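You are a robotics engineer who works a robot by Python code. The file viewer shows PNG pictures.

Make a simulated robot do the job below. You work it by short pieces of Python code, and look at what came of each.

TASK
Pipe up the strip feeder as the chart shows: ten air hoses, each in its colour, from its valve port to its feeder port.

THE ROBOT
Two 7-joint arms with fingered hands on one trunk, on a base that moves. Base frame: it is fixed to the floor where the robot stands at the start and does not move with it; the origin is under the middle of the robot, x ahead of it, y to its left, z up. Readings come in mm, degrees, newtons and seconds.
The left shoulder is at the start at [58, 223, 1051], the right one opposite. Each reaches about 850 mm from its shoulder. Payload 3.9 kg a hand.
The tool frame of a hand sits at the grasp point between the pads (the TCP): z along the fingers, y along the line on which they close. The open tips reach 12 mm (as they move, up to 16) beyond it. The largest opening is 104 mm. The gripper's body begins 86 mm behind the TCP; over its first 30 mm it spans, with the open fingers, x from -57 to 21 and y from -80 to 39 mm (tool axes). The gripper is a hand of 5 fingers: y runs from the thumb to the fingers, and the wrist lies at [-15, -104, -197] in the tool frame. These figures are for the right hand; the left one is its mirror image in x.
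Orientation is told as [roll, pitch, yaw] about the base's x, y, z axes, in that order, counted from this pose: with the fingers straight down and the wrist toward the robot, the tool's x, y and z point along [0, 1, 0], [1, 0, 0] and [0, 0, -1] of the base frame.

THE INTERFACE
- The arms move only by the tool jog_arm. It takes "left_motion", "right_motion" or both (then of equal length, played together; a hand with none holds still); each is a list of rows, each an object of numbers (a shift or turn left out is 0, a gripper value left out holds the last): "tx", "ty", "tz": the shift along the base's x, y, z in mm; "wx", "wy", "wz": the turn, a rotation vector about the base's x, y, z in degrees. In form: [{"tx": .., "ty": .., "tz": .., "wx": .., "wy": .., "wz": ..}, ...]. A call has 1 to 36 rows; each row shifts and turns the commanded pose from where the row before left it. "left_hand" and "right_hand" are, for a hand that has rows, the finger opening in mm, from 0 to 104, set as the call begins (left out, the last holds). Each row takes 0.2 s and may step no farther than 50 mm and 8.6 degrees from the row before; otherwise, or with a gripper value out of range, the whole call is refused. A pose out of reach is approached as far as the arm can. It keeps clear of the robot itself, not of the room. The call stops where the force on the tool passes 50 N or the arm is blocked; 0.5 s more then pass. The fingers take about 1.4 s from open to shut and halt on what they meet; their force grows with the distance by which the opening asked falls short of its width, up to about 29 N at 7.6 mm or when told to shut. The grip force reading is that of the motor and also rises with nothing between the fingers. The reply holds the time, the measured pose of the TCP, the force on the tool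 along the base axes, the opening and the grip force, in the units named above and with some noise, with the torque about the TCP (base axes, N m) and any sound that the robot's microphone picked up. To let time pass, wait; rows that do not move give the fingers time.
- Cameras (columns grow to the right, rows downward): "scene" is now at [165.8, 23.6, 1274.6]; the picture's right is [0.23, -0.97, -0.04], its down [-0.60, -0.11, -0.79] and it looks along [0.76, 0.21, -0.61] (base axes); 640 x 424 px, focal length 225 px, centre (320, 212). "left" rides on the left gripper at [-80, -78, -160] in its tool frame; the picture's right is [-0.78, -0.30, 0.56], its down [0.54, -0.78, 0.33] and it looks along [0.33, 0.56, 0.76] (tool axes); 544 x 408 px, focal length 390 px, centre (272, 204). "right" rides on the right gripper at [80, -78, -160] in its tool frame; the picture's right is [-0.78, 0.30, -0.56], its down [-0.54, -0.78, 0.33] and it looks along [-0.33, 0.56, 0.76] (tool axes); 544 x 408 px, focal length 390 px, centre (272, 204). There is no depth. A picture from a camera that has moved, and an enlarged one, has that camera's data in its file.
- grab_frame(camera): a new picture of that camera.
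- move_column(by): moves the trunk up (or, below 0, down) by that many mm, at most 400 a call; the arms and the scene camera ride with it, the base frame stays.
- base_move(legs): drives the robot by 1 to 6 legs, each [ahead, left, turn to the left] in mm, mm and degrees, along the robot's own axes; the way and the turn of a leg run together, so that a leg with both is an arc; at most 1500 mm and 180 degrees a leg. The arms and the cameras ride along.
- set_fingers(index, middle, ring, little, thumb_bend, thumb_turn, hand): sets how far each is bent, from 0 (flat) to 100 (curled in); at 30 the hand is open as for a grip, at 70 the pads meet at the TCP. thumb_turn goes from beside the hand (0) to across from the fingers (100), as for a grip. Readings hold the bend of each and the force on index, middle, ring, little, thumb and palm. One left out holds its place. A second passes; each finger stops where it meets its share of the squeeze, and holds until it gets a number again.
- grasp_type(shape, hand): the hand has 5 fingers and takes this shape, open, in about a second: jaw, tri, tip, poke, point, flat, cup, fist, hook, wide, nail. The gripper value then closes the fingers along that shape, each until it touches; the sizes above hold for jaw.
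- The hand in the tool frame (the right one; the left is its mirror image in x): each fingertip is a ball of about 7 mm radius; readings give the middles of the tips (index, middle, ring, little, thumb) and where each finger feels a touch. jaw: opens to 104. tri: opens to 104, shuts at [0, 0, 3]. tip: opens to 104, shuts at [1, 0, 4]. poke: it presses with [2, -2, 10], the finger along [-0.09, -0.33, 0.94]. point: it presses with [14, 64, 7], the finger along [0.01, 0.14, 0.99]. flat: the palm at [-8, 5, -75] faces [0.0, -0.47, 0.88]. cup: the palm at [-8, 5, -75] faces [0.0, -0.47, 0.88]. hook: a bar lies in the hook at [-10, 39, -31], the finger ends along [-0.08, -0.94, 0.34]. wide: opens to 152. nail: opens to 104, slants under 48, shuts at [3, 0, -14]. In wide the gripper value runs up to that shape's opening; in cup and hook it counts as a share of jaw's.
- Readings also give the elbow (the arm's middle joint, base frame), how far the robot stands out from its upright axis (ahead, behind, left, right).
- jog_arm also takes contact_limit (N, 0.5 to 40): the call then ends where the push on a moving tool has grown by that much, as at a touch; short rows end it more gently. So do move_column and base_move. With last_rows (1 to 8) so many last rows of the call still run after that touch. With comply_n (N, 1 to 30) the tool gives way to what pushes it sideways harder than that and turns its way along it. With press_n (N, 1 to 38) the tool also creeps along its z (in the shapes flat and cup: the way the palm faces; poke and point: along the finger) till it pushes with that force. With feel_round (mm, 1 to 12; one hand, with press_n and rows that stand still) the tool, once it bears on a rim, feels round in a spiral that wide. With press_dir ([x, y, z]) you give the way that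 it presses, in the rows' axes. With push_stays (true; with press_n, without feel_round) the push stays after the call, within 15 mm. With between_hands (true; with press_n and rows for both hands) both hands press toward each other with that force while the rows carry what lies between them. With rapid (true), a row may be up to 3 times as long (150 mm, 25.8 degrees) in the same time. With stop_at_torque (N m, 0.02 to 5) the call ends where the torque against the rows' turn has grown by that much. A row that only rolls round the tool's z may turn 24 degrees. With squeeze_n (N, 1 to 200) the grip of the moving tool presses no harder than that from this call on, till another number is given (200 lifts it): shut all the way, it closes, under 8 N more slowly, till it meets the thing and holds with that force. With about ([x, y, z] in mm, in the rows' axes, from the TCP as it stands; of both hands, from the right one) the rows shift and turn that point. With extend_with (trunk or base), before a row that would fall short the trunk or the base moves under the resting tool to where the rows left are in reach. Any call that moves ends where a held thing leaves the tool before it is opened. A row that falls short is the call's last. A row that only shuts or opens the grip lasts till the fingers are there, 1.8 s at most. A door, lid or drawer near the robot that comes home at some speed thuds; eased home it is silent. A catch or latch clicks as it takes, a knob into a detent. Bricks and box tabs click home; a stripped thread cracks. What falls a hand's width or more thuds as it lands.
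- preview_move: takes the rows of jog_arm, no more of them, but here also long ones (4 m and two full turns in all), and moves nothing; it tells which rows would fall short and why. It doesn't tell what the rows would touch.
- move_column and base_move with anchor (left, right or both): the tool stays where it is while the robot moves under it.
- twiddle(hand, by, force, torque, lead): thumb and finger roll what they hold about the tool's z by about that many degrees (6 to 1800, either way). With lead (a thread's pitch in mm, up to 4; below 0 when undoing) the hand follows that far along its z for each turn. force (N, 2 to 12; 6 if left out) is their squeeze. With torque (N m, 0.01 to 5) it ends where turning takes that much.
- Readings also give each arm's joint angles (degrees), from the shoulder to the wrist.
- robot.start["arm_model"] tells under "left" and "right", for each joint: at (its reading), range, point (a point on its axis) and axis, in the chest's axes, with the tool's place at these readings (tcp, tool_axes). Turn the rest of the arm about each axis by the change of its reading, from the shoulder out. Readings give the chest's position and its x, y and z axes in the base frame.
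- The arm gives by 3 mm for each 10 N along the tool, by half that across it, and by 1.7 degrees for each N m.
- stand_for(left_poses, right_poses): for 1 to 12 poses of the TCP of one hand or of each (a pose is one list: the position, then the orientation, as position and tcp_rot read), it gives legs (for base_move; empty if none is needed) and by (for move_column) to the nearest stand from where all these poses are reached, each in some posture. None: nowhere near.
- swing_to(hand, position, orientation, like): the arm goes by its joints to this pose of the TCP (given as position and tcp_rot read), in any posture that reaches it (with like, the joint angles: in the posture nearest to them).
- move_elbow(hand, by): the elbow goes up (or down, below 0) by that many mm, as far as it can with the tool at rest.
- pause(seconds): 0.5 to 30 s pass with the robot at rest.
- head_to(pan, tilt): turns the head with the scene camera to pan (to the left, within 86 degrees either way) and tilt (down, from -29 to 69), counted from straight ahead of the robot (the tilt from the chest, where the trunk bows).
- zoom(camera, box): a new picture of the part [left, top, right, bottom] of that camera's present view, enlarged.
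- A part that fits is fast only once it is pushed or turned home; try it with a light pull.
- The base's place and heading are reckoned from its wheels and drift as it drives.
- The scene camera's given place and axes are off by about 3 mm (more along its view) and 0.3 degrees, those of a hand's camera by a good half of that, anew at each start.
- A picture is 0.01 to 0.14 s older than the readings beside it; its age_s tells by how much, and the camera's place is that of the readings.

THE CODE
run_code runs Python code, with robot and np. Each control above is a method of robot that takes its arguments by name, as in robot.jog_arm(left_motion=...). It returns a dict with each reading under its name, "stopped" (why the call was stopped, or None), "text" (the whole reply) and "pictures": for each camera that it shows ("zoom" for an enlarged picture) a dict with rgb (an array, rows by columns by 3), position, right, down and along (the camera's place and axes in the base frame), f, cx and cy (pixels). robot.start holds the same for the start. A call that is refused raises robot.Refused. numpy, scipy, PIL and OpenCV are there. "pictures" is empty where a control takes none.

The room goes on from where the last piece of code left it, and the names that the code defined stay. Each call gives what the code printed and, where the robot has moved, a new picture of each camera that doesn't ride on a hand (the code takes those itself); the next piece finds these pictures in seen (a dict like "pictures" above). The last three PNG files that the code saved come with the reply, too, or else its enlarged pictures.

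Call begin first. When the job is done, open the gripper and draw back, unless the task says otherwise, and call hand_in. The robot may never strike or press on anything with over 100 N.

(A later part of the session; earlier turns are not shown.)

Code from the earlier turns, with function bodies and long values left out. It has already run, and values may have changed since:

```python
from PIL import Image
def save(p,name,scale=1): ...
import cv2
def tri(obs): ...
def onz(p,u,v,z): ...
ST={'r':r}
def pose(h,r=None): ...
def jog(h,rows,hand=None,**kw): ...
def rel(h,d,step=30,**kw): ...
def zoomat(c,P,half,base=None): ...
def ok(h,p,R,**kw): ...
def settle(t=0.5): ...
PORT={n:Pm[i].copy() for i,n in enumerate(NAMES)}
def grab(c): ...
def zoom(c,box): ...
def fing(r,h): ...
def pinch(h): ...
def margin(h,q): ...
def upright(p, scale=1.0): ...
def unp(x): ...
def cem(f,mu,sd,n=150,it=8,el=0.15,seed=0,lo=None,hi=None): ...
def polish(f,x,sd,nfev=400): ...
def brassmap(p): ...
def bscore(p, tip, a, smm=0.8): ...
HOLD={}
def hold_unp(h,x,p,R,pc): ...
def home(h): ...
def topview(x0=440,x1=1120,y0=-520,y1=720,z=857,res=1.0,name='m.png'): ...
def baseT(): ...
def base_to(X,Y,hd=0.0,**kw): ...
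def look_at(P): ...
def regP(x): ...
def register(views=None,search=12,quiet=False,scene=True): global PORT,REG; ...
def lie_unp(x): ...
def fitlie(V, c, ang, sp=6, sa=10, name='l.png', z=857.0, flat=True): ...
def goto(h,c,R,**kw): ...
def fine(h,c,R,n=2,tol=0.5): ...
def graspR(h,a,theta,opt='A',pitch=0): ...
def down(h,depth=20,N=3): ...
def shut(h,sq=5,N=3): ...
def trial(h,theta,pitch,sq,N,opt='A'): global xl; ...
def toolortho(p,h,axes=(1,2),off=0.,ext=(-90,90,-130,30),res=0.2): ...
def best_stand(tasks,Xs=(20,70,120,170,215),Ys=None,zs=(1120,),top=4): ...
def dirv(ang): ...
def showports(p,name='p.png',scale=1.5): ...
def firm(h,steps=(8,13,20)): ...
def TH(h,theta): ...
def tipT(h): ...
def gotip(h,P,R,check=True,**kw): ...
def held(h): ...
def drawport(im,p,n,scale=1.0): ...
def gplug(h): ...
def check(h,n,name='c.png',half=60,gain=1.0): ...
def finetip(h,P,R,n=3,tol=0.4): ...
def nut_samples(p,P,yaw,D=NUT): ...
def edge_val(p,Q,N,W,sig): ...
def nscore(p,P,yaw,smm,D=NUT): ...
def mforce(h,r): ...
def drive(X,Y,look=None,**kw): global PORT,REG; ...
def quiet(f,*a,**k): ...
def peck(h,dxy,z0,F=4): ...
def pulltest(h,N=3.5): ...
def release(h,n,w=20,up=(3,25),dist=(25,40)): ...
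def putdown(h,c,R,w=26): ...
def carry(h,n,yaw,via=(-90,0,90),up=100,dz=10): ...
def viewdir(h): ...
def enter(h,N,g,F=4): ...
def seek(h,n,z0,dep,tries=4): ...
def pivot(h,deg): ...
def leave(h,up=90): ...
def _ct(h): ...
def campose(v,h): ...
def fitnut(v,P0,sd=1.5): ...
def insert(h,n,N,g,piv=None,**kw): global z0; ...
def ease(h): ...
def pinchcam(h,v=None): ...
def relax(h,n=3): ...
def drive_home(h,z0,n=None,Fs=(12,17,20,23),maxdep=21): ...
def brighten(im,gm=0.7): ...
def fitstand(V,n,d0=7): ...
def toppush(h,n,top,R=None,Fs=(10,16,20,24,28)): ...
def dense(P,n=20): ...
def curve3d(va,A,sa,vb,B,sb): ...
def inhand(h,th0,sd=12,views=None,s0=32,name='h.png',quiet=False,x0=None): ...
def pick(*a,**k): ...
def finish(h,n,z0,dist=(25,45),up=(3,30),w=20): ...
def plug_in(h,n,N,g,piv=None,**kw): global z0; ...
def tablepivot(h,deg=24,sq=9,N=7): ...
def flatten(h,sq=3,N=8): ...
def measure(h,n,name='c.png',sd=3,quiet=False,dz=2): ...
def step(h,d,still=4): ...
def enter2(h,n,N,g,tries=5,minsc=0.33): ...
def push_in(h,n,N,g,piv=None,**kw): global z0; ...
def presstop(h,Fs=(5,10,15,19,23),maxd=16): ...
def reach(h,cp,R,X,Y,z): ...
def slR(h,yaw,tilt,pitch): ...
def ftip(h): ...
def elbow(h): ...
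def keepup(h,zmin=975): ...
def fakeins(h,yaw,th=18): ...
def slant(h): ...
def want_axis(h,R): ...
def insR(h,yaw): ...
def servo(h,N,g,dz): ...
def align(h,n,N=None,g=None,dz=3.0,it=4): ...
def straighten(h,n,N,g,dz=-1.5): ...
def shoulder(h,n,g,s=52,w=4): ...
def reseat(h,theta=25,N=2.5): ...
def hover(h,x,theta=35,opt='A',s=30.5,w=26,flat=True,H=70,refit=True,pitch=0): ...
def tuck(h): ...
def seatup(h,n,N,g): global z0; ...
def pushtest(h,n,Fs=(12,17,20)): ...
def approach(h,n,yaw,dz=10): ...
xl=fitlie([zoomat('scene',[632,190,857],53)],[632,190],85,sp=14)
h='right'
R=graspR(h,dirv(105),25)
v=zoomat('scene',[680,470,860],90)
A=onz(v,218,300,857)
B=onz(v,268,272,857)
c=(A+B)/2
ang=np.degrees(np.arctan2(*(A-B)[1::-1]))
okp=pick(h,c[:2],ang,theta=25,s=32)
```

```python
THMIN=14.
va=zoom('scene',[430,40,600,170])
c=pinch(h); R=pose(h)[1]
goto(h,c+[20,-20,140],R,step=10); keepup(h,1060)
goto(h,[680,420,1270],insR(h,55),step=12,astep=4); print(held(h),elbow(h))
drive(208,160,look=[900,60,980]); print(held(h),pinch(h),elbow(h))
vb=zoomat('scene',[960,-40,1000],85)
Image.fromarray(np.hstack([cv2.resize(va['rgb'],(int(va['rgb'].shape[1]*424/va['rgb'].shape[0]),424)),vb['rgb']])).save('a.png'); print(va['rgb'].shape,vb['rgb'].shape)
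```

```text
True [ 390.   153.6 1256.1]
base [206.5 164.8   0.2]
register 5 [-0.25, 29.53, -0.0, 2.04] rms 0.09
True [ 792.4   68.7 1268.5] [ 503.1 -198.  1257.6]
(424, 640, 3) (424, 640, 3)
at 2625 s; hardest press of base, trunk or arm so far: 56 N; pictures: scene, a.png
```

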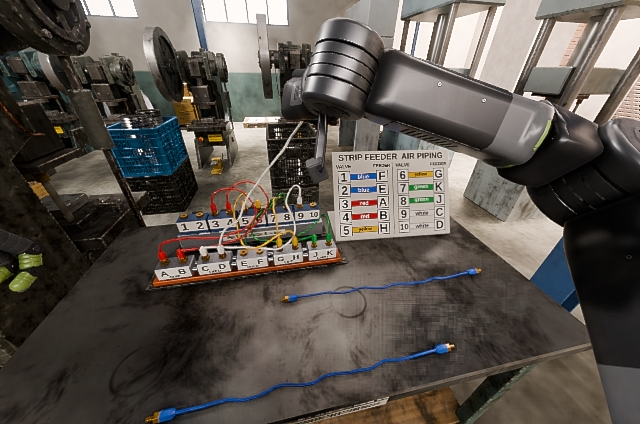

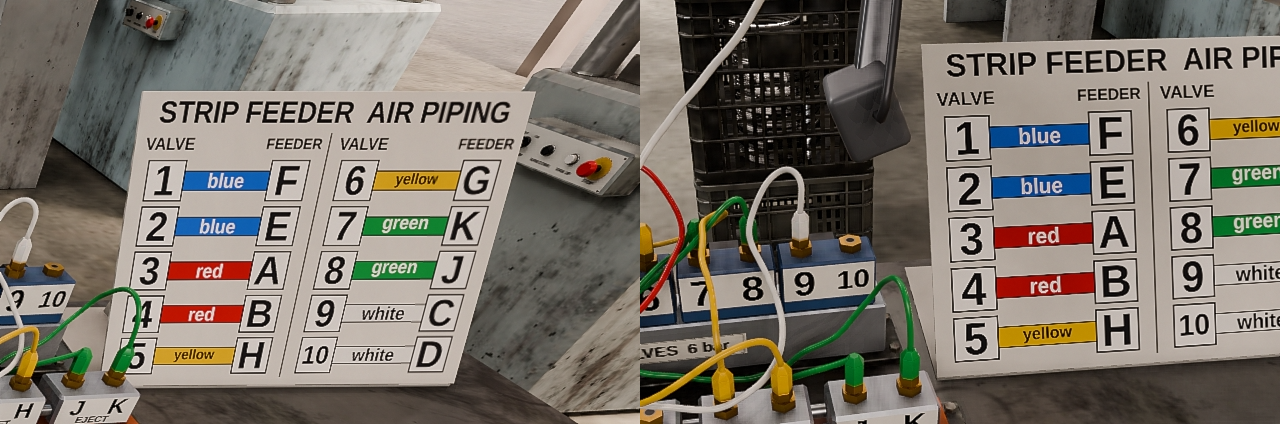

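```python
vA=dict(va); vA['position']=np.array(va['position'])+[0,8,0]
TL,e=tri([(vA,143,91),(vb,281,44)]); BL=onz(vb,299,378,850); print(TL,e,BL)
print('A1',tri([(vA,163,183),(vb,966-640,137)]),'F',tri([(vA,286,181),(vb,1110-640,134)]))
quiet(inhand,h,HOLD[h]['x'][0],x0=HOLD[h]['x'],s0=32,sd=10,name=None); print(HOLD[h]['x'],HOLD[h]['score'])
for yaw in (85,95,102):
    R=insR(h,yaw); p=PORT['10']+[0,0,-13]-R@HOLD[h]['tip']
    pts=np.array([[0,-50,-15],[20,-68,-50],[-58,-68,-60],[20,-68,-129],[-58,-80,-116],[-15,-150,-197],[80,-78,-160]])
    print(yaw,ok(h,p,R)[0],(p+pts@R.T).round().tolist())
```

```text
[1060.5  -22.1 1116.3] [0.13195293797301905, 0.13195293797299576] [919.6 -20.4 850. ]
A1 (array([1018.7,  -58.2, 1041.8]), [1.6001380100008744, 1.6001380100009532]) F (array([1012.2, -192.3, 1041.8]), [0.32564040709492614, 0.325640407095295])
[  7.4   0.3  32.4   5.7  -2.  -27.2] 0.5259502332481644
85 True [[969.0, 7.0, 994.0], [929.0, -7.0, 983.0], [938.0, -8.0, 1061.0], [853.0, -0.0, 1002.0], [883.0, -15.0, 1075.0], [788.0, -77.0, 1053.0], [808.0, -7.0, 952.0]]
95 True [[978.0, 7.0, 994.0], [941.0, -14.0, 983.0], [950.0, -13.0, 1061.0], [864.0, -21.0, 1002.0], [897.0, -30.0, 1075.0], [814.0, -107.0, 1053.0], [821.0, -35.0, 952.0]]
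102 True [[983.0, 8.0, 994.0], [949.0, -18.0, 983.0], [958.0, -16.0, 1061.0], [874.0, -34.0, 1002.0], [907.0, -39.0, 1075.0], [835.0, -126.0, 1053.0], [833.0, -53.0, 952.0]]
at 2625 s; hardest press of base, trunk or arm so far: 56 N; pictures: scene, 3413_zoom.png
```

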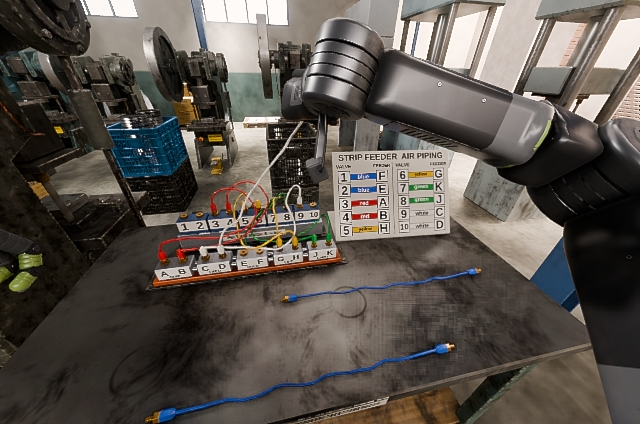

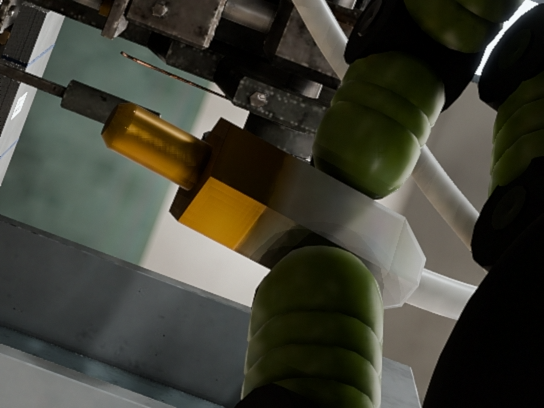

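```python
R=insR(h,100); gotip(h,PORT['10']+[-40,10,190],R,step=10,astep=3); gotip(h,PORT['10']+[-5,-5,70],R,step=8,contact_limit=4); settle(1); print(elbow(h),ST['r']['right_force'])
quiet(inhand,h,HOLD[h]['x'][0],x0=HOLD[h]['x'],s0=32,sd=8,name=None); print(HOLD[h]['x'],HOLD[h]['score'])
upright(grab(h)).save('a.png'); save(zoomat('scene',[890,170,980],100),'b.png')
```

```text
[ 538.1 -192.9 1076.3] [1.4, -0.2, -0.2]
[  6.8   0.7  32.5   5.8  -2.  -27.7] 0.5274809063496593
at 2636 s; hardest press of base, trunk or arm so far: 56 N; pictures: scene, a.png, b.png
```

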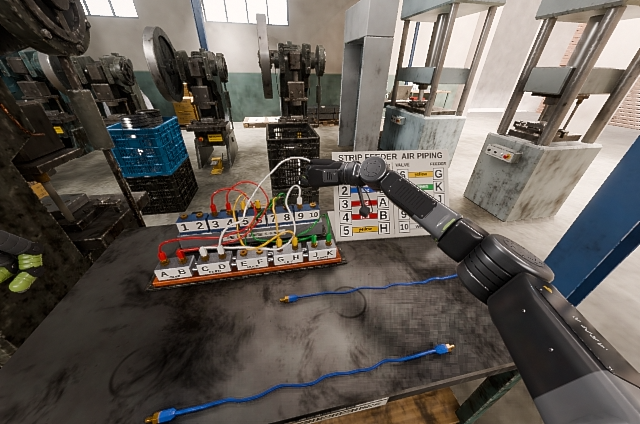

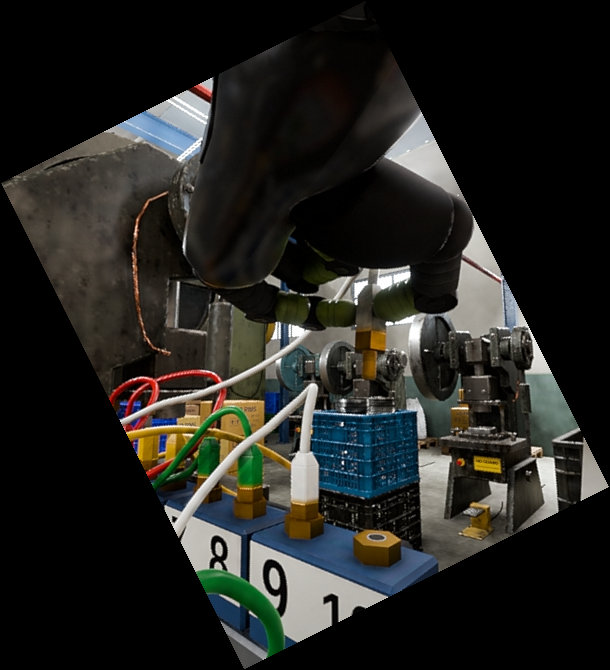

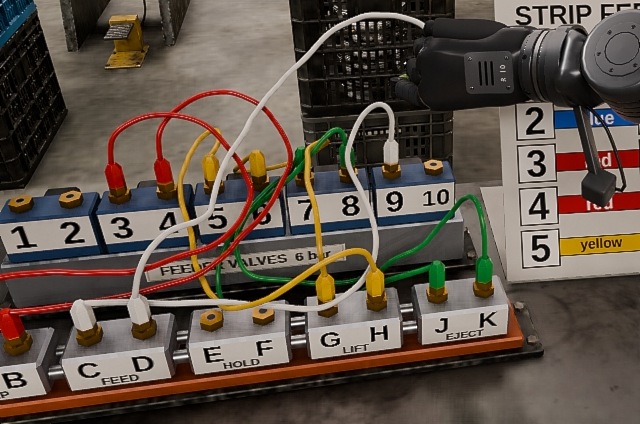

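```python
R=insR(h,100); gotip(h,PORT['10']+[-6,-10,20],R,step=6,contact_limit=4)
okk,N,g=approach(h,'10',100); print(okk)
inn=False
if okk: inn,N,g=enter2(h,'10',N,g,tries=3); print(inn)
if inn: N,g=seatup(h,'10',N,g)
```

```text
F [-0.2, -0.1, -0.4] cam [832. -47. 976.]
hold [  8.9   5.3  32.1   7.1  -2.  -29.6] 0.51 | nut [ 1.7 -2.5 -0.5] 0.55 | tip [ 3.7  6.5 11.3] ax [-5.5  3.7]
hold [  6.9   1.5  32.3   7.1  -1.9 -28.7] 0.49 | nut [ 1.6 -2.1 -0.9] 0.51 | tip [ 1.1 -1.8  2.1] ax [-6.7 -4.6]
hold [  6.8   1.5  32.4   7.   -1.9 -28.6] 0.50 | nut [ 1.3 -1.6  0.1] 0.48 | tip [-0.1  0.5  3.5] ax [-6.7 -1.8]
hold [  9.7   4.5  32.2   7.1  -1.9 -28.3] 0.52 | nut [ 0.6 -1.3  2.1] 0.48 | tip [1.8 3.1 3.1] ax [-4.5  1.5]
hold [  9.7   4.4  32.2   7.2  -1.8 -28.3] 0.52 | nut [ 1.  -0.6 -0.5] 0.50 | tip [2.3 1.1 2.5] ax [-4.4 -0.4]
False
at 2648 s; hardest press of base, trunk or arm so far: 56 N; pictures: scene, c.png
```

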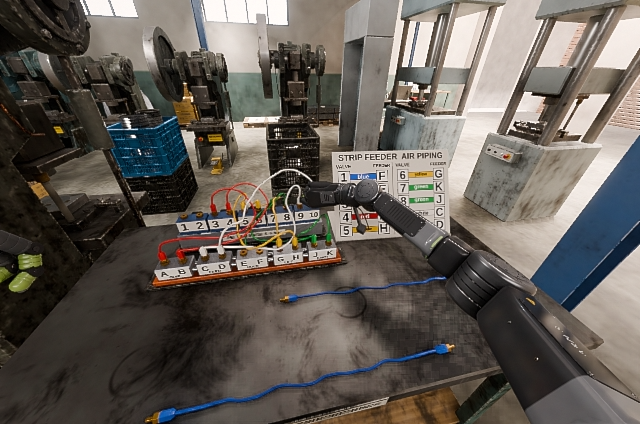

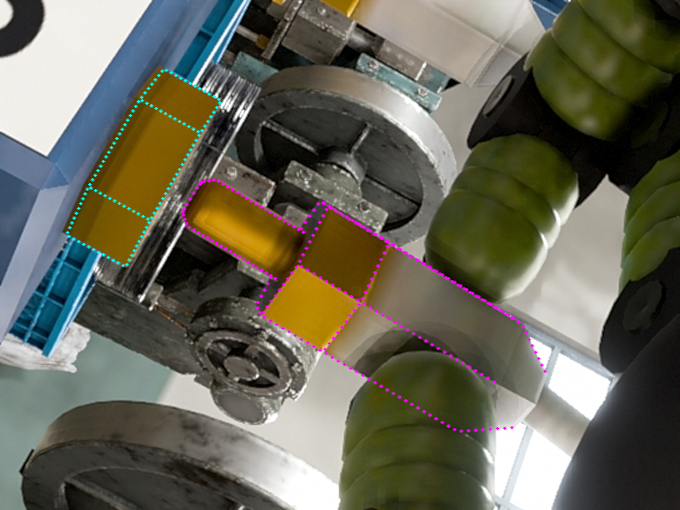

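```python
r=step(h,[-0.3,0.2,-1.5]); r=step(h,[0,0,-3.5]); print(mforce(h,r)); N,g=measure(h,'10')
```

```text
[-0.3  1.3  0.9]
hold [ 16.5   5.7  32.    6.7  -1.1 -27.3] 0.46 | nut [ 1.  -1.3 -0.2] 0.46 | tip [ 4.   2.9 -1.4] ax [1.9 2.2]
at 2651 s; hardest press of base, trunk or arm so far: 56 N; pictures: scene, c.png
```

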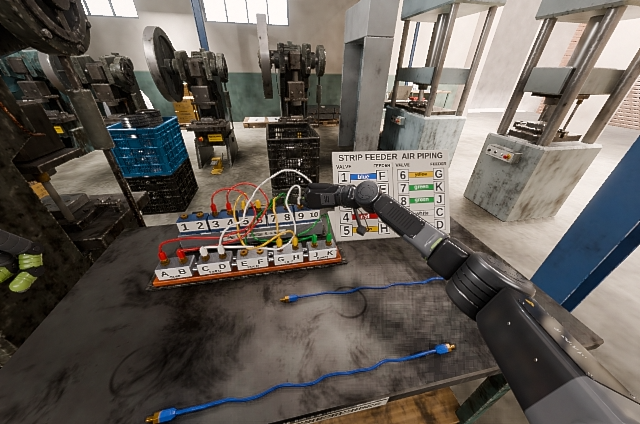

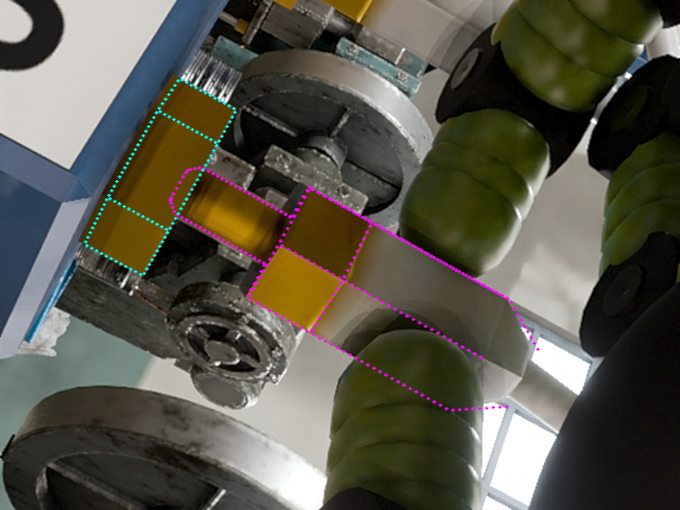

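```python
HOLD[h]['x'][0]=10; HOLD[h]['x'][1]=3
r=step(h,[-0.5,0.2,-2.0]); print(mforce(h,r)); N,g=measure(h,'10')
```

```text
[0.7 2.1 2.2]
hold [ 11.    2.6  32.2   6.7  -1.  -27.6] 0.45 | nut [ 1.  -1.3  0.7] 0.44 | tip [ 1.8  1.3 -3.3] ax [-2.8 -1.8]
at 2652 s; hardest press of base, trunk or arm so far: 56 N; pictures: scene, c.png
```

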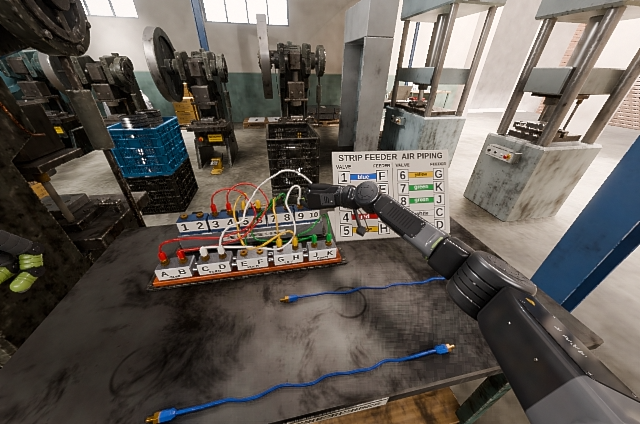

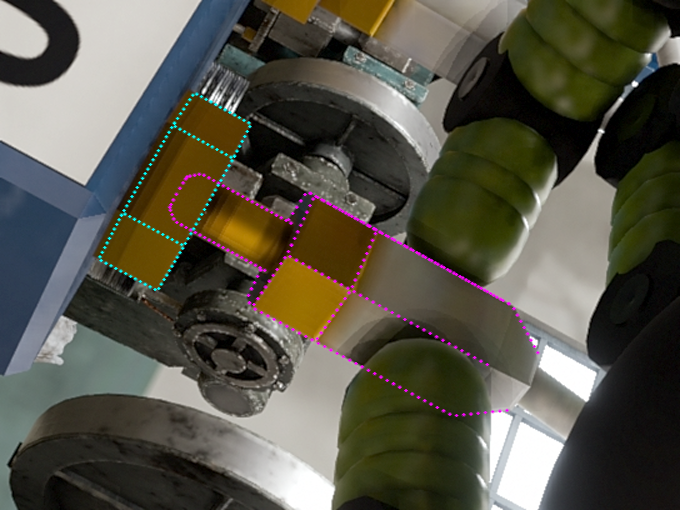

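```python
r=step(h,[-0.5,0.5,0])
z0=pose(h)[0][2]-(g[0][2]-N[2])
r=jog(h,[{}]*10,press_n=6,press_dir=[0,0,-1]); print('depth',round(z0-pose(h)[0][2],1),mforce(h,r)); N,g=measure(h,'10')
if N[2]-g[0][2]>4.5:
    okp,N,g=pushtest(h,'10'); print(okp)
```

```text
depth 5.1 [1.2 2.4 4.3]
hold [ 17.    5.3  32.    6.6  -1.1 -27.5] 0.42 | nut [ 0.7 -0.8  1.1] 0.45 | tip [ 5.   3.6 -5. ] ax [2.5 2. ]
push 12 depth 9.5 [-0.7  0.1 11.3] 28.8 28.6
SOUND heard snap
push 17 depth 13.1 [-0.7  0.9 13. ] 29.4 28.6
snap True
pull [-2.7  0.4 -4.5] steps 7
hold [ 19.2   8.2  32.8   7.   -1.6 -27.8] 0.28 | nut [-0.  -1.   1.7] 0.43 | tip [  5.8   4.2 -11.6] ax [4.2 4.9]
True
at 2670 s; hardest press of base, trunk or arm so far: 56 N; pictures: scene, c.png
```

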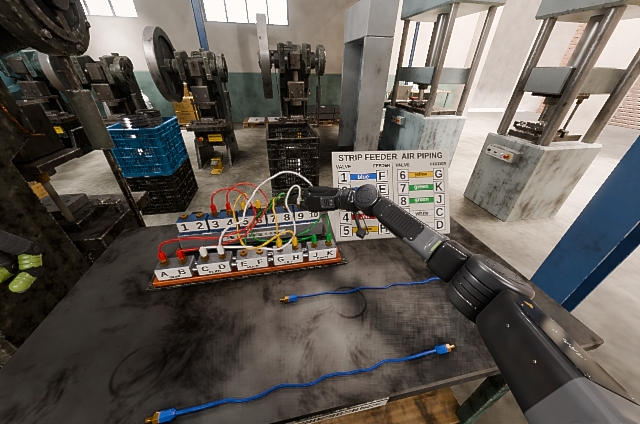

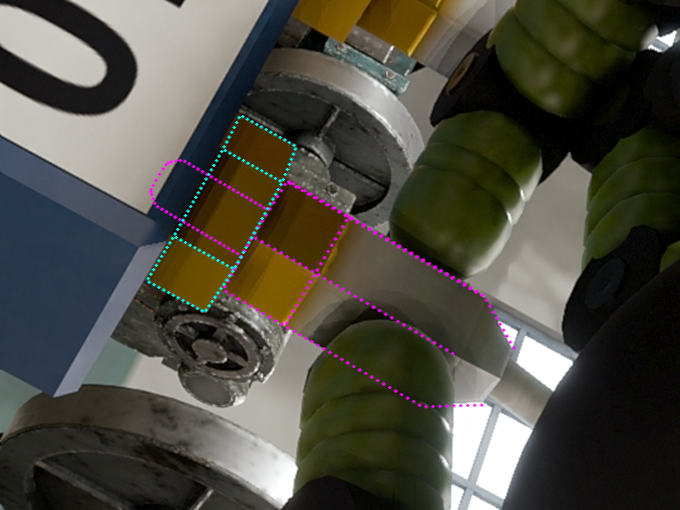

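```python
release(h,'10',w=20,dist=(25,0),up=(4,0)); r=rel(h,[-30,0,50],step=10,contact_limit=4); r=rel(h,[-50,10,40],step=12,contact_limit=4); settle()
upright(grab(h)).save('a.png')
leave('right'); drive(110,170,look=[800,200,900]); topview(440,1000,-520,560); save(zoomat('scene',[900,230,960],80),'b.png')
```

```text
base [110.9 172.3   0. ]
register 6 [0.38, 29.48, -0.0, 2.05] rms 0.07
at 2692 s; hardest press of base, trunk or arm so far: 56 N; pictures: scene, a.png, m.png, b.png
```

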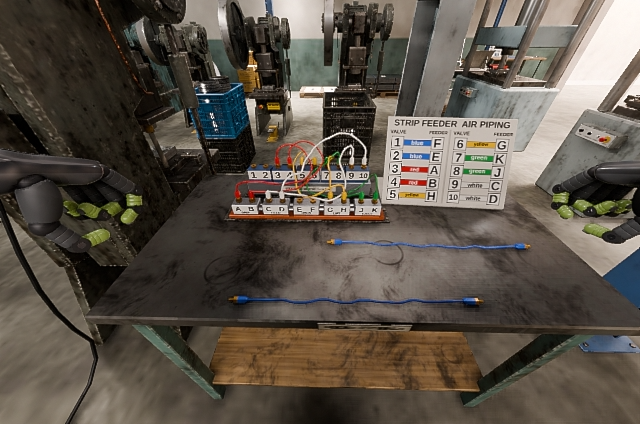

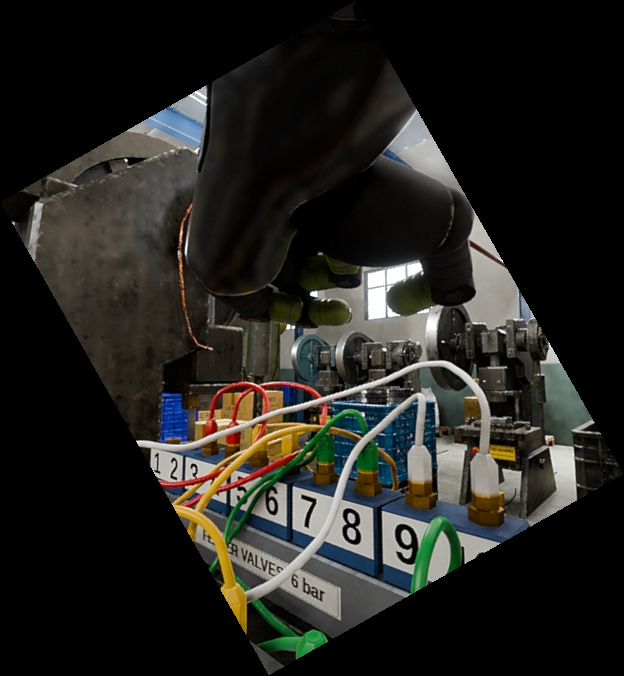

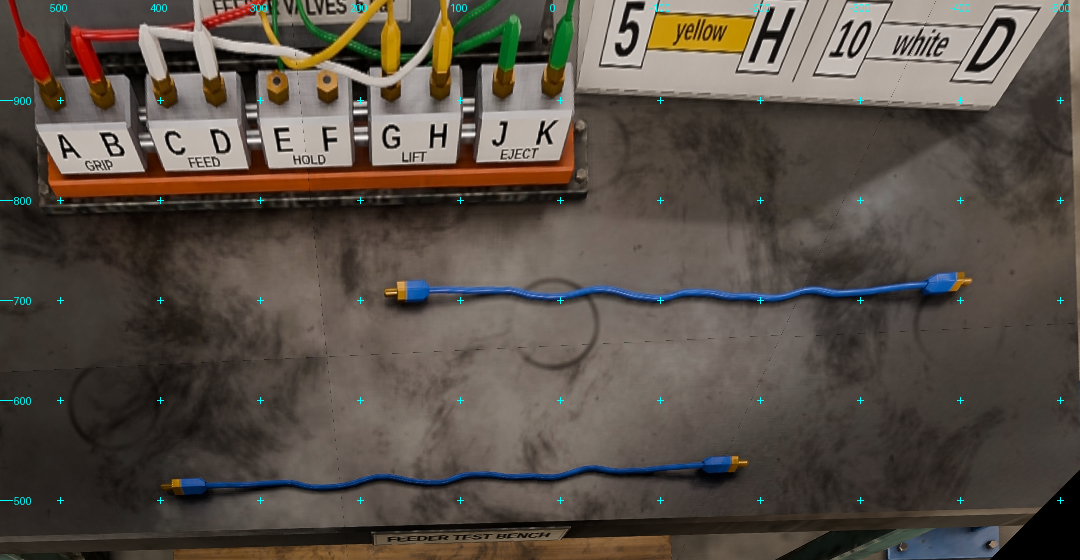

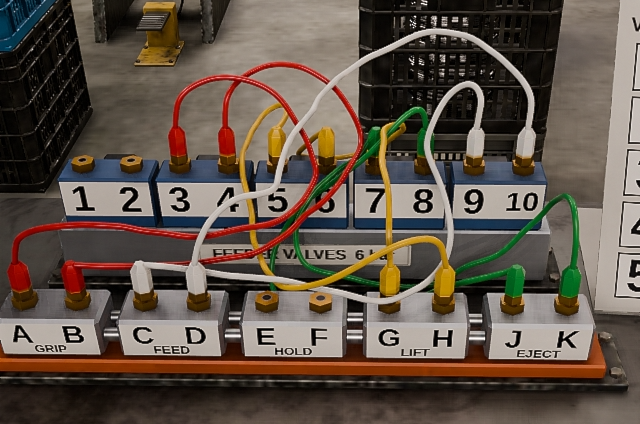

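```python
h='right'
okp=pick(h,[709,153],90,theta=25,s=32); print(okp,elbow(h))
if okp:
    c=pinch(h); R=pose(h)[1]; goto(h,c+[-10,20,50],R,step=10); keepup(h,1040)
    base_to(110,400); print(held(h),pinch(h)); look_at([720,100,860]); settle(); save(zoomat('scene',[710,-80,860],90),'a.png')
```

```text
lying [708.6 154.4  93.5 857.1   0.6  -5.2] score 0.52
lying [707.3 154.7  93.5 857.    0.1   1.4] score 0.61
w 25.1 F 0.0 ff [0.0, 0.1, 0.0, 0.0, 3.9, 0.0] tcp [708.3 147.6 845. ] f [0.6 0.5 3.6]
   idx [3.3, 18.9, -13.4] at [727.3 146.1 858.6]
   thb [1.8, -20.2, -15.1] at [688.4 141.5 859.4] touch [-1.9, -21.9, -8.6] d [-1.6 -0.7 -7.5]
w 8.5 F 9.4 ff [8.6, 0.0, 0.0, 0.1, 8.9, 0.0] tcp [709.2 148.9 864.3] f [ 0.  -0.5  0.1]
   idx [3.5, 10.8, -12.8] at [720.1 147.3 877.4] touch [2.8, 5.4, -12.4] d [-5.4 -0.8 -0.7]
   thb [2.9, -14.4, -15.4] at [695.  144.  879.4] touch [3.9, -8.9, -11.0] d [ 5.3  3.1 -3.5]
inhand right th,ph,s,n,y,roll [20.9 -0.1 31.   4.3 -1.5 27.8] score 0.60
True [ 433.6 -202.  1056.9]
base [112.8 392.8  -0.1]
True [695.6 384.7 928.6]
at 2718 s; hardest press of base, trunk or arm so far: 56 N; pictures: scene, pk.png, a.png
```

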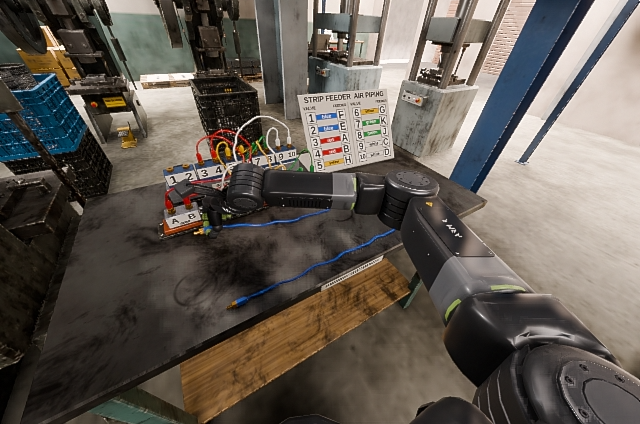

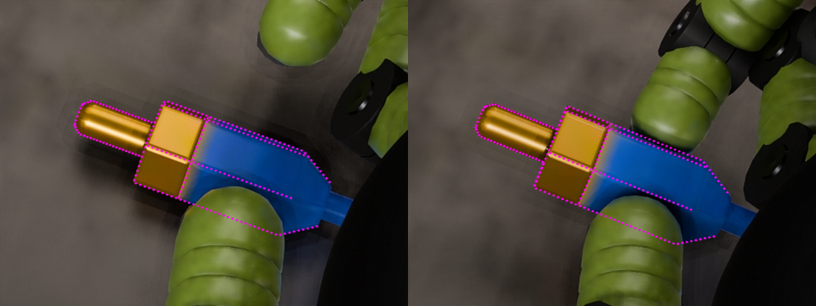

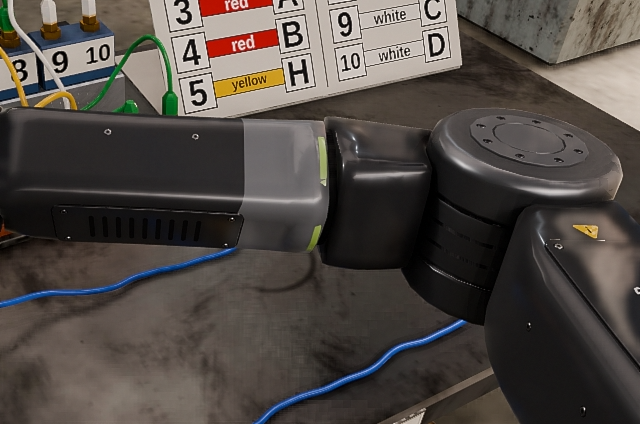

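```python
THMIN=15.
c=pinch(h); R=pose(h)[1]; goto(h,c+[-10,50,40],R,step=10)
goto(h,[690,370,1030],insR(h,55),step=10,astep=4); print(held(h),elbow(h))
drive(155,320,look=[800,230,900]); print(held(h),pinch(h),elbow(h))
quiet(inhand,h,HOLD[h]['x'][0],x0=HOLD[h]['x'],s0=31,sd=10,name=None); print(HOLD[h]['x'],HOLD[h]['score'])
R=insR(h,88); gotip(h,PORT['E']+[-55,-5,60],R,step=8,astep=3); gotip(h,PORT['E']+[-42,-3,14],R,step=6,contact_limit=4); settle(1)
quiet(inhand,h,HOLD[h]['x'][0],x0=HOLD[h]['x'],s0=31,sd=8,name=None); print(HOLD[h]['x'],HOLD[h]['score'])
save(zoomat('scene',[780,150,920],120),'a.png'); upright(grab(h)).save('b.png')
```

```text
True [ 447.2  106.6 1228.3]
base [150.8 320.    0.1]
register 2 [-0.19, 25.04, 0.0, 2.05] rms 0.02
True [ 731.3  299.9 1029.9] [ 486.4   33.9 1230.6]
[ 17.4   4.4  30.6   5.   -2.  -26.9] 0.46602030808260586
[  9.3   1.7  31.    5.3  -2.2 -27.5] 0.5546022573279125
at 2735 s; hardest press of base, trunk or arm so far: 56 N; pictures: scene, a.png, b.png
```

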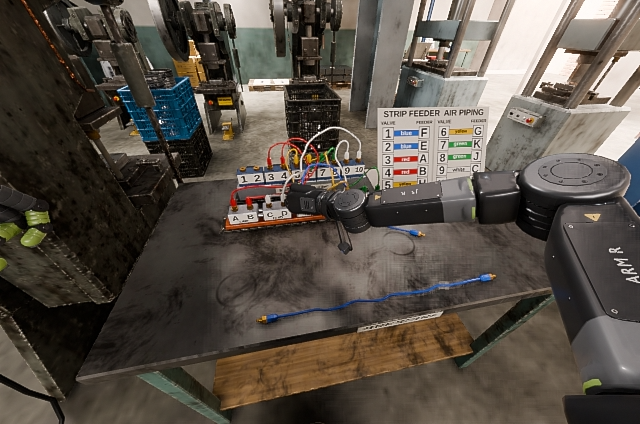

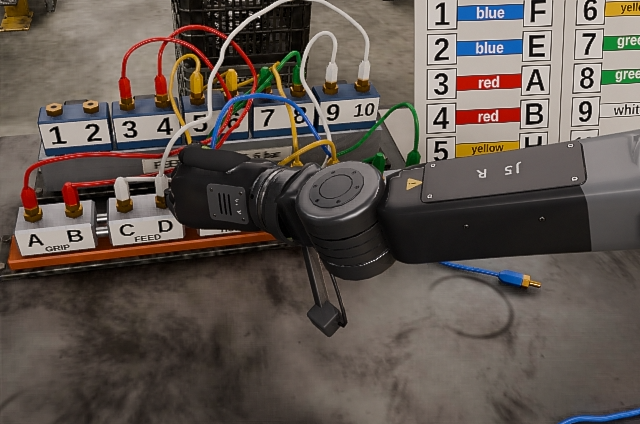

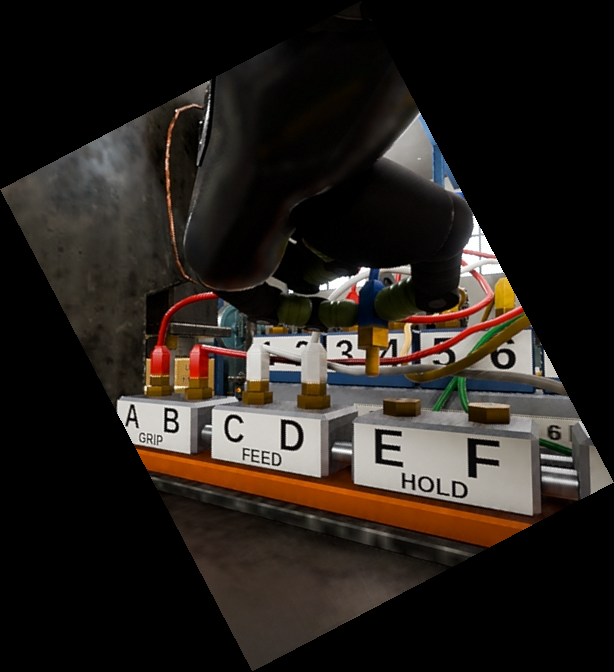

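```python
R=insR(h,90); gotip(h,PORT['E']+[-30,-3,8],R,step=5,contact_limit=4)
okk,N,g=approach(h,'E',90,dz=7); print(okk)
inn=False
if okk: inn,N,g=enter2(h,'E',N,g,tries=3); print(inn)
if inn: N,g=seatup(h,'E',N,g)
```

```text
F [1.1, 0.2, -1.0] cam [671. 190. 923.]
hold [  8.5   1.2  30.7   6.5  -1.5 -27.5] 0.56 | nut [ 0.8 -0.7 -1. ] 0.51 | tip [0.7 4.1 9.1] ax [-6.4 -0.2]
hold [  7.2   3.1  31.5   6.5  -1.7 -25.9] 0.54 | nut [ 0.6 -1.3 -1.9] 0.51 | tip [0.1 0.6 2.1] ax [-7.7  1.7]
hold [  6.9   3.1  31.6   6.5  -1.7 -25.8] 0.54 | nut [ 0.7 -1.4 -0.5] 0.51 | tip [-0.1  0.8  3. ] ax [-7.7  0.1]
hold [  7.    0.9  31.    6.9  -1.9 -27.5] 0.54 | nut [ 0.9 -0.9 -0.5] 0.51 | tip [ 2.  -0.4  3.1] ax [-7.7 -2.1]
hold [  6.7   0.6  30.9   6.8  -2.  -27.4] 0.54 | nut [ 0.9 -1.3  0. ] 0.51 | tip [ 1.3 -0.1  3.4] ax [-8.2 -0.5]
True
hold [  7.3   1.   30.9   7.   -2.  -27.5] 0.54 | nut [ 0.9 -1.8 -0.5] 0.53 | tip [1.7 1.2 1. ] ax [-7.6 -0. ]
hold [  8.    1.2  30.7   6.9  -2.  -27.4] 0.46 | nut [ 1.  -1.4 -1.6] 0.49 | tip [ 2.2  1.1 -1.9] ax [-6.9  0.2]
  try 0 depth 1.9 F [0.5 0.5 1.3]
True
F [1.7 0.1 2.2]
hold [ 13.7   1.5  30.9   6.8  -1.1 -23.7] 0.44 | nut [ 0.8 -0.2 -1.4] 0.48 | tip [ 1.9  0.9 -2.8] ax [-1.2  0.4]
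depth 5.1 [ 1.3 -0.1  4.5]
hold [ 17.7   3.1  30.3   6.6  -1.2 -23.5] 0.41 | nut [ 1.1 -2.  -1. ] 0.50 | tip [ 3.5  1.7 -3.7] ax [2.8 2.2]
at 2753 s; hardest press of base, trunk or arm so far: 56 N; pictures: scene, c.png
```

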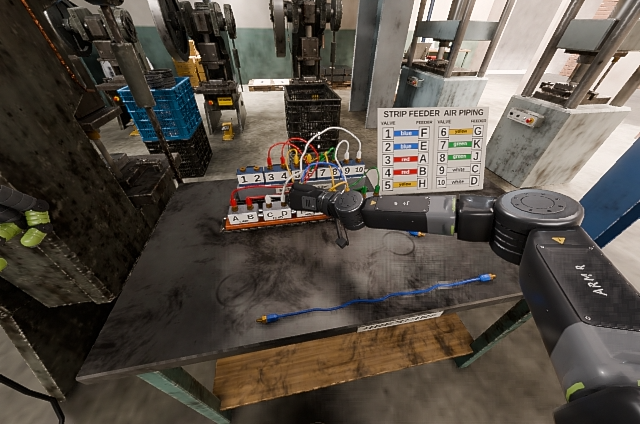

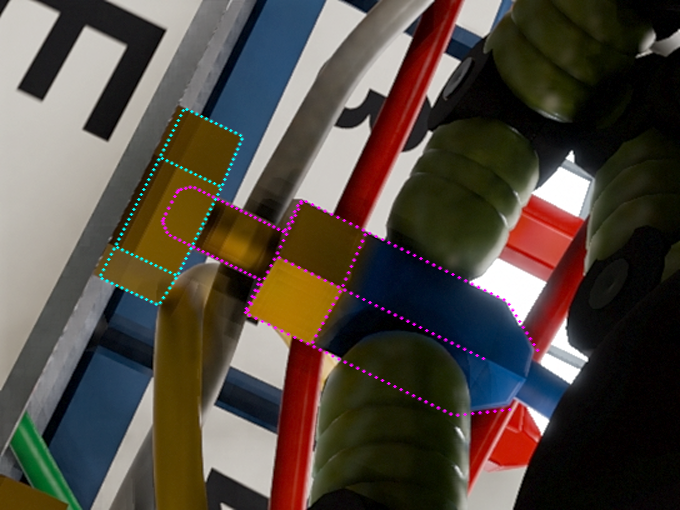

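```python
okp,N,g=pushtest(h,'E'); print(okp)
```

```text
push 12 depth 9.3 [ 0.   0.2 11.1] 27.1 26.1
push 17 depth 10.1 [ 0.3  1.3 16.1] 28.7 29.2
push 20 depth 11.6 [-0.7  1.2 19.4] 32.6 28.1
snap False
w 4.7 F 29.3 ff [32.6, 0.1, 0.0, 0.0, 28.1, 0.0] tcp [842.9 267.3 935. ] f [ 0.5  1.1 18.2]
   idx [3.5, 9.7, -11.4] at [830.9 276.9 934.3] touch [1.1, 5.9, -7.9] d [ 4.  -3.8  1.5]
   thb [-0.9, -12.9, -14.3] at [829.3 254.4 939.7] touch [1.7, -7.5, -9.2] d [ 4.3  5.3 -3.9]
eased [0.  2.1 0. ]
hold [ 19.    3.6  27.5   6.4  -0.7 -26.8] 0.42 | nut [ 0.8 -0.9 -0.8] 0.53 | tip [ 3.8  1.8 -3.7] ax [4.1 2.7]
False
at 2771 s; hardest press of base, trunk or arm so far: 56 N; pictures: scene, c.png
```

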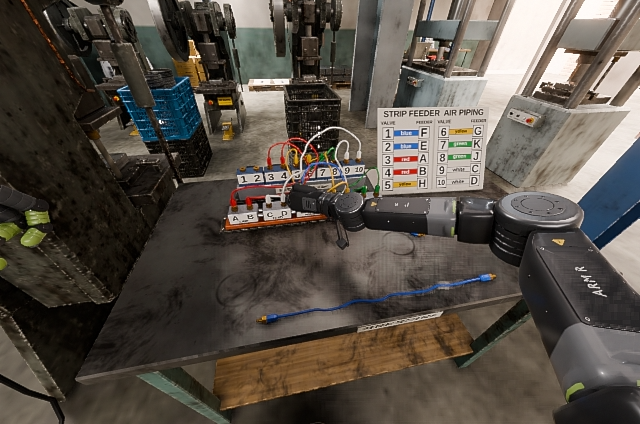

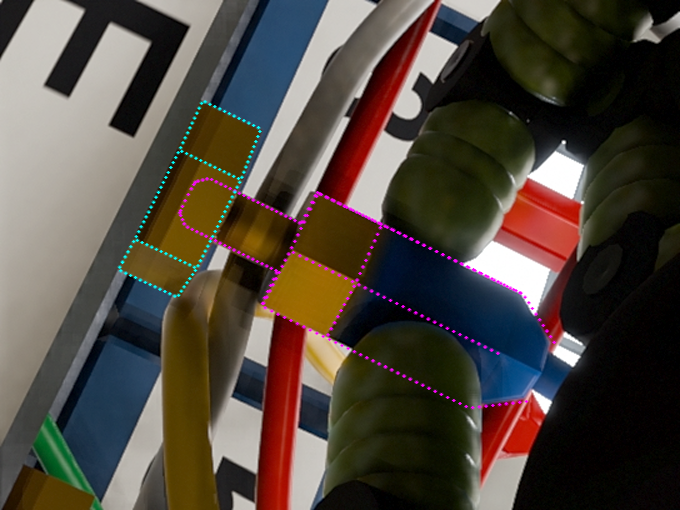

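```python
z0=pose(h)[0][2]-(g[0][2]-N[2])
r=step(h,[1.2,1.3,0]); print(mforce(h,r))
r=jog(h,[{}]*10,press_n=7,press_dir=[0,0,-1]); print('depth',round(z0-pose(h)[0][2],1),mforce(h,r)); N,g=measure(h,'E')
```

```text
[-1.  -0.3  0.6]
depth 4.8 [-1.5 -1.   5.3]
hold [ 23.2   2.4  28.2   6.   -0.7 -26.4] 0.38 | nut [ 0.6 -0.2 -0.1] 0.55 | tip [ 6.7  3.  -5.7] ax [8.4 1.6]
at 2774 s; hardest press of base, trunk or arm so far: 56 N; pictures: scene, c.png
```

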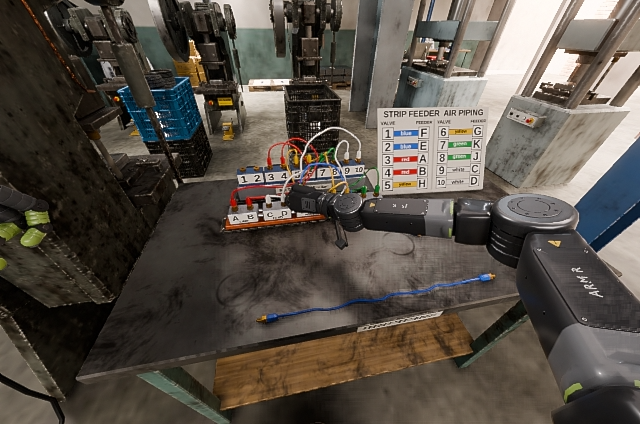

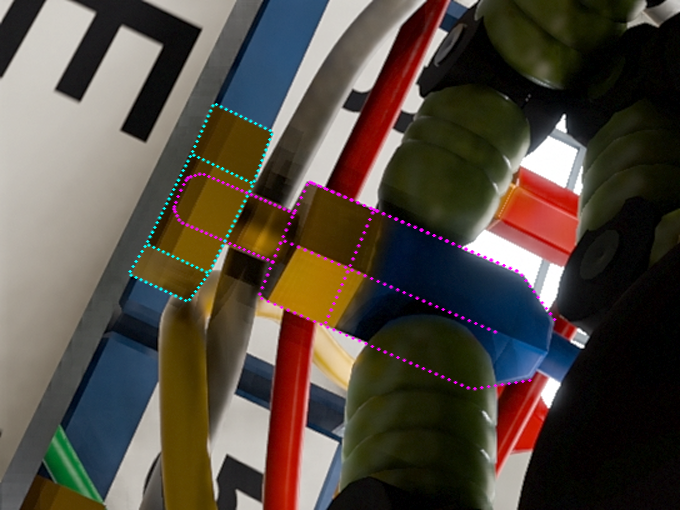

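```python
HOLD[h]['x'][0]=15
okp,N,g=pushtest(h,'E'); print(okp)
```

```text
push 12 depth 7.0 [-0.8 -0.4 11.6] 29.5 30.4
push 17 depth 8.2 [-1.  -1.7 16.5] 28.4 31.8
push 20 depth 8.9 [-0.8 -0.8 19.5] 29.3 31.6
snap False
w 6.1 F 29.3 ff [29.3, 0.0, 0.0, 0.0, 31.6, 0.0] tcp [843.7 266.6 933.7] f [-0.8 -0.1 19.9]
   idx [2.7, 10.2, -12.4] at [831.  276.8 934. ] touch [1.2, 6.8, -7.6] d [ 5.  -3.4  0.3]
   thb [-1.6, -11.5, -16.0] at [828.6 255.2 939.3] touch [-2.2, -8.5, -10.7] d [ 5.3  3.  -0.8]
eased [-1.1  0.   1.5]
hold [ 19.8   1.5  27.    6.4  -0.4 -26.6] 0.38 | nut [ 0.6 -1.9 -1.6] 0.50 | tip [ 3.   1.4 -7.1] ax [4.7 0.6]
False
at 2791 s; hardest press of base, trunk or arm so far: 56 N; pictures: scene, c.png
```

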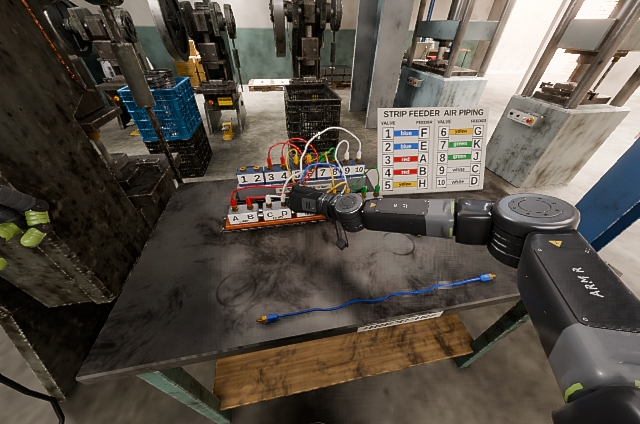

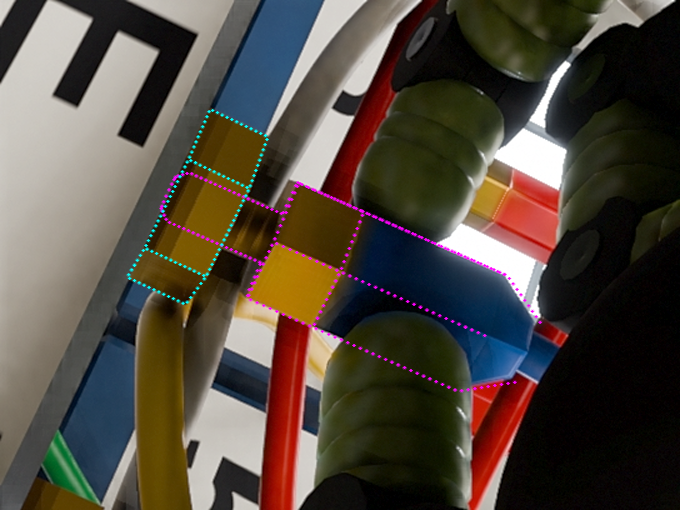

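```python
gE=g
r=jog(h,[{}]*5,hand=20)
R=pose(h)[1]; back=-R[:,2].copy(); back[2]=0; back/=np.linalg.norm(back)
r=rel(h,back*25+[0,0,4],step=6,contact_limit=5); settle(); V=[zoomat(h,PORT['E']+[0,0,15],60)]
r=rel(h,back*30+[0,-20,35],step=8,contact_limit=5); settle(); V.append(zoomat(h,PORT['E']+[0,0,15],60))
r=rel(h,back*40+[0,-20,10],step=8,contact_limit=5); settle()
Image.fromarray(brighten(np.hstack([v['rgb'] for v in V]))).save('a.png'); save(zoomat('scene',PORT['E']+[0,0,10],40),'b.png')
```

```text
at 2801 s; hardest press of base, trunk or arm so far: 56 N; pictures: scene, a.png, b.png
```

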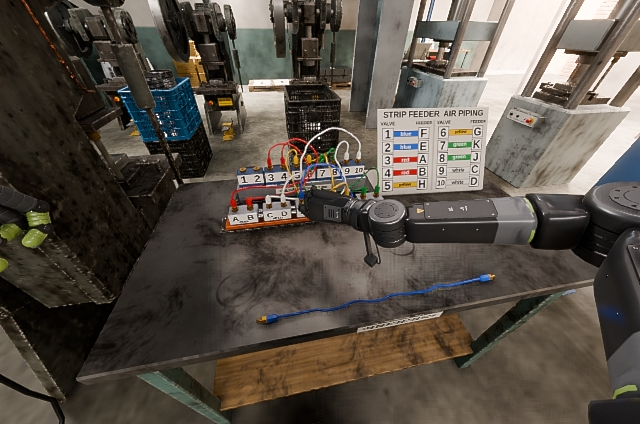

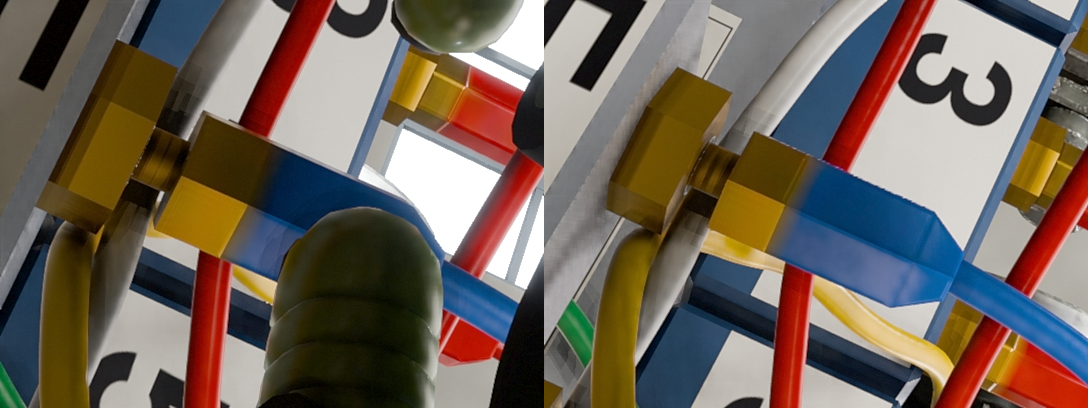

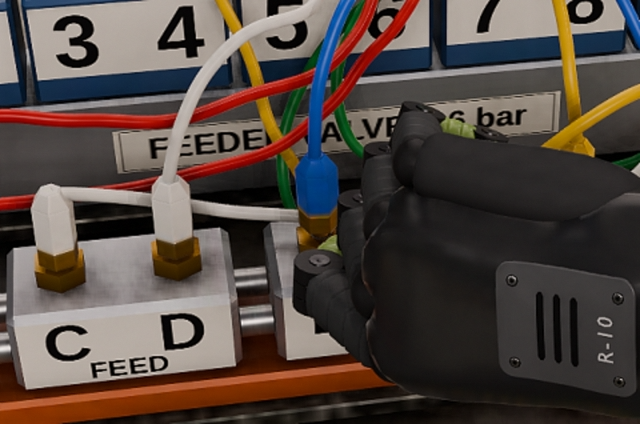

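```python
gg=fitstand(V,'E')
def shoulder2(h,n,depth=7,fw=2.0):
    Nn=PORT[n]+np.array(NOFF); R=pose(h)[1]; zh=R[:,2].copy(); zh[2]=0; zh/=np.linalg.norm(zh)
    P=Nn+[0,0,52-depth]+zh*fw
    r=jog(h,[{}]*5,hand=17); T=np.array(ST['r'][h+'_fingertips']); HOLD[h]['pc']=(T[0]+T[4])/2
    r=rel(h,P-zh*28-pinchcam(h),step=8,contact_limit=5); settle()
    r=rel(h,P-pinchcam(h),step=4,contact_limit=4); settle()
    r=jog(h,[{}]*5,hand=9); T=np.array(ST['r'][h+'_fingertips']); HOLD[h]['pc']=(T[0]+T[4])/2
    r=rel(h,P-pinchcam(h),step=2); r=jog(h,[{}]*5,hand=0,squeeze_n=29); fing(r,h); print(pinchcam(h)-P)
NOFF=[0.8,-1.2,-1.0]
shoulder2(h,'E'); save(zoomat(h,PORT['E']+[0,0,25],82),'a.png')
```

```text
stand [ 2.1 -0.8  0.5 -1.1  9.3  4.2] 0.38
STOPPED: stopped in row 5 (right hand): the held thing left the tool; the commanded pose is now the measured one
w 0.0 F 12.6 ff [0.1, 0.0, 0.0, 0.0, 0.1, 0.0] tcp [849.4 262.1 959.6] f [-1.5  2.4  0.4]
   idx [4.4, 4.4, -12.7] at [836.  266.5 958.6]
   thb [2.8, -8.8, -14.6] at [834.6 253.3 960.9]
[-2.3  1.1 -0.2]
at 2814 s; hardest press of base, trunk or arm so far: 56 N; pictures: scene, a.png
```

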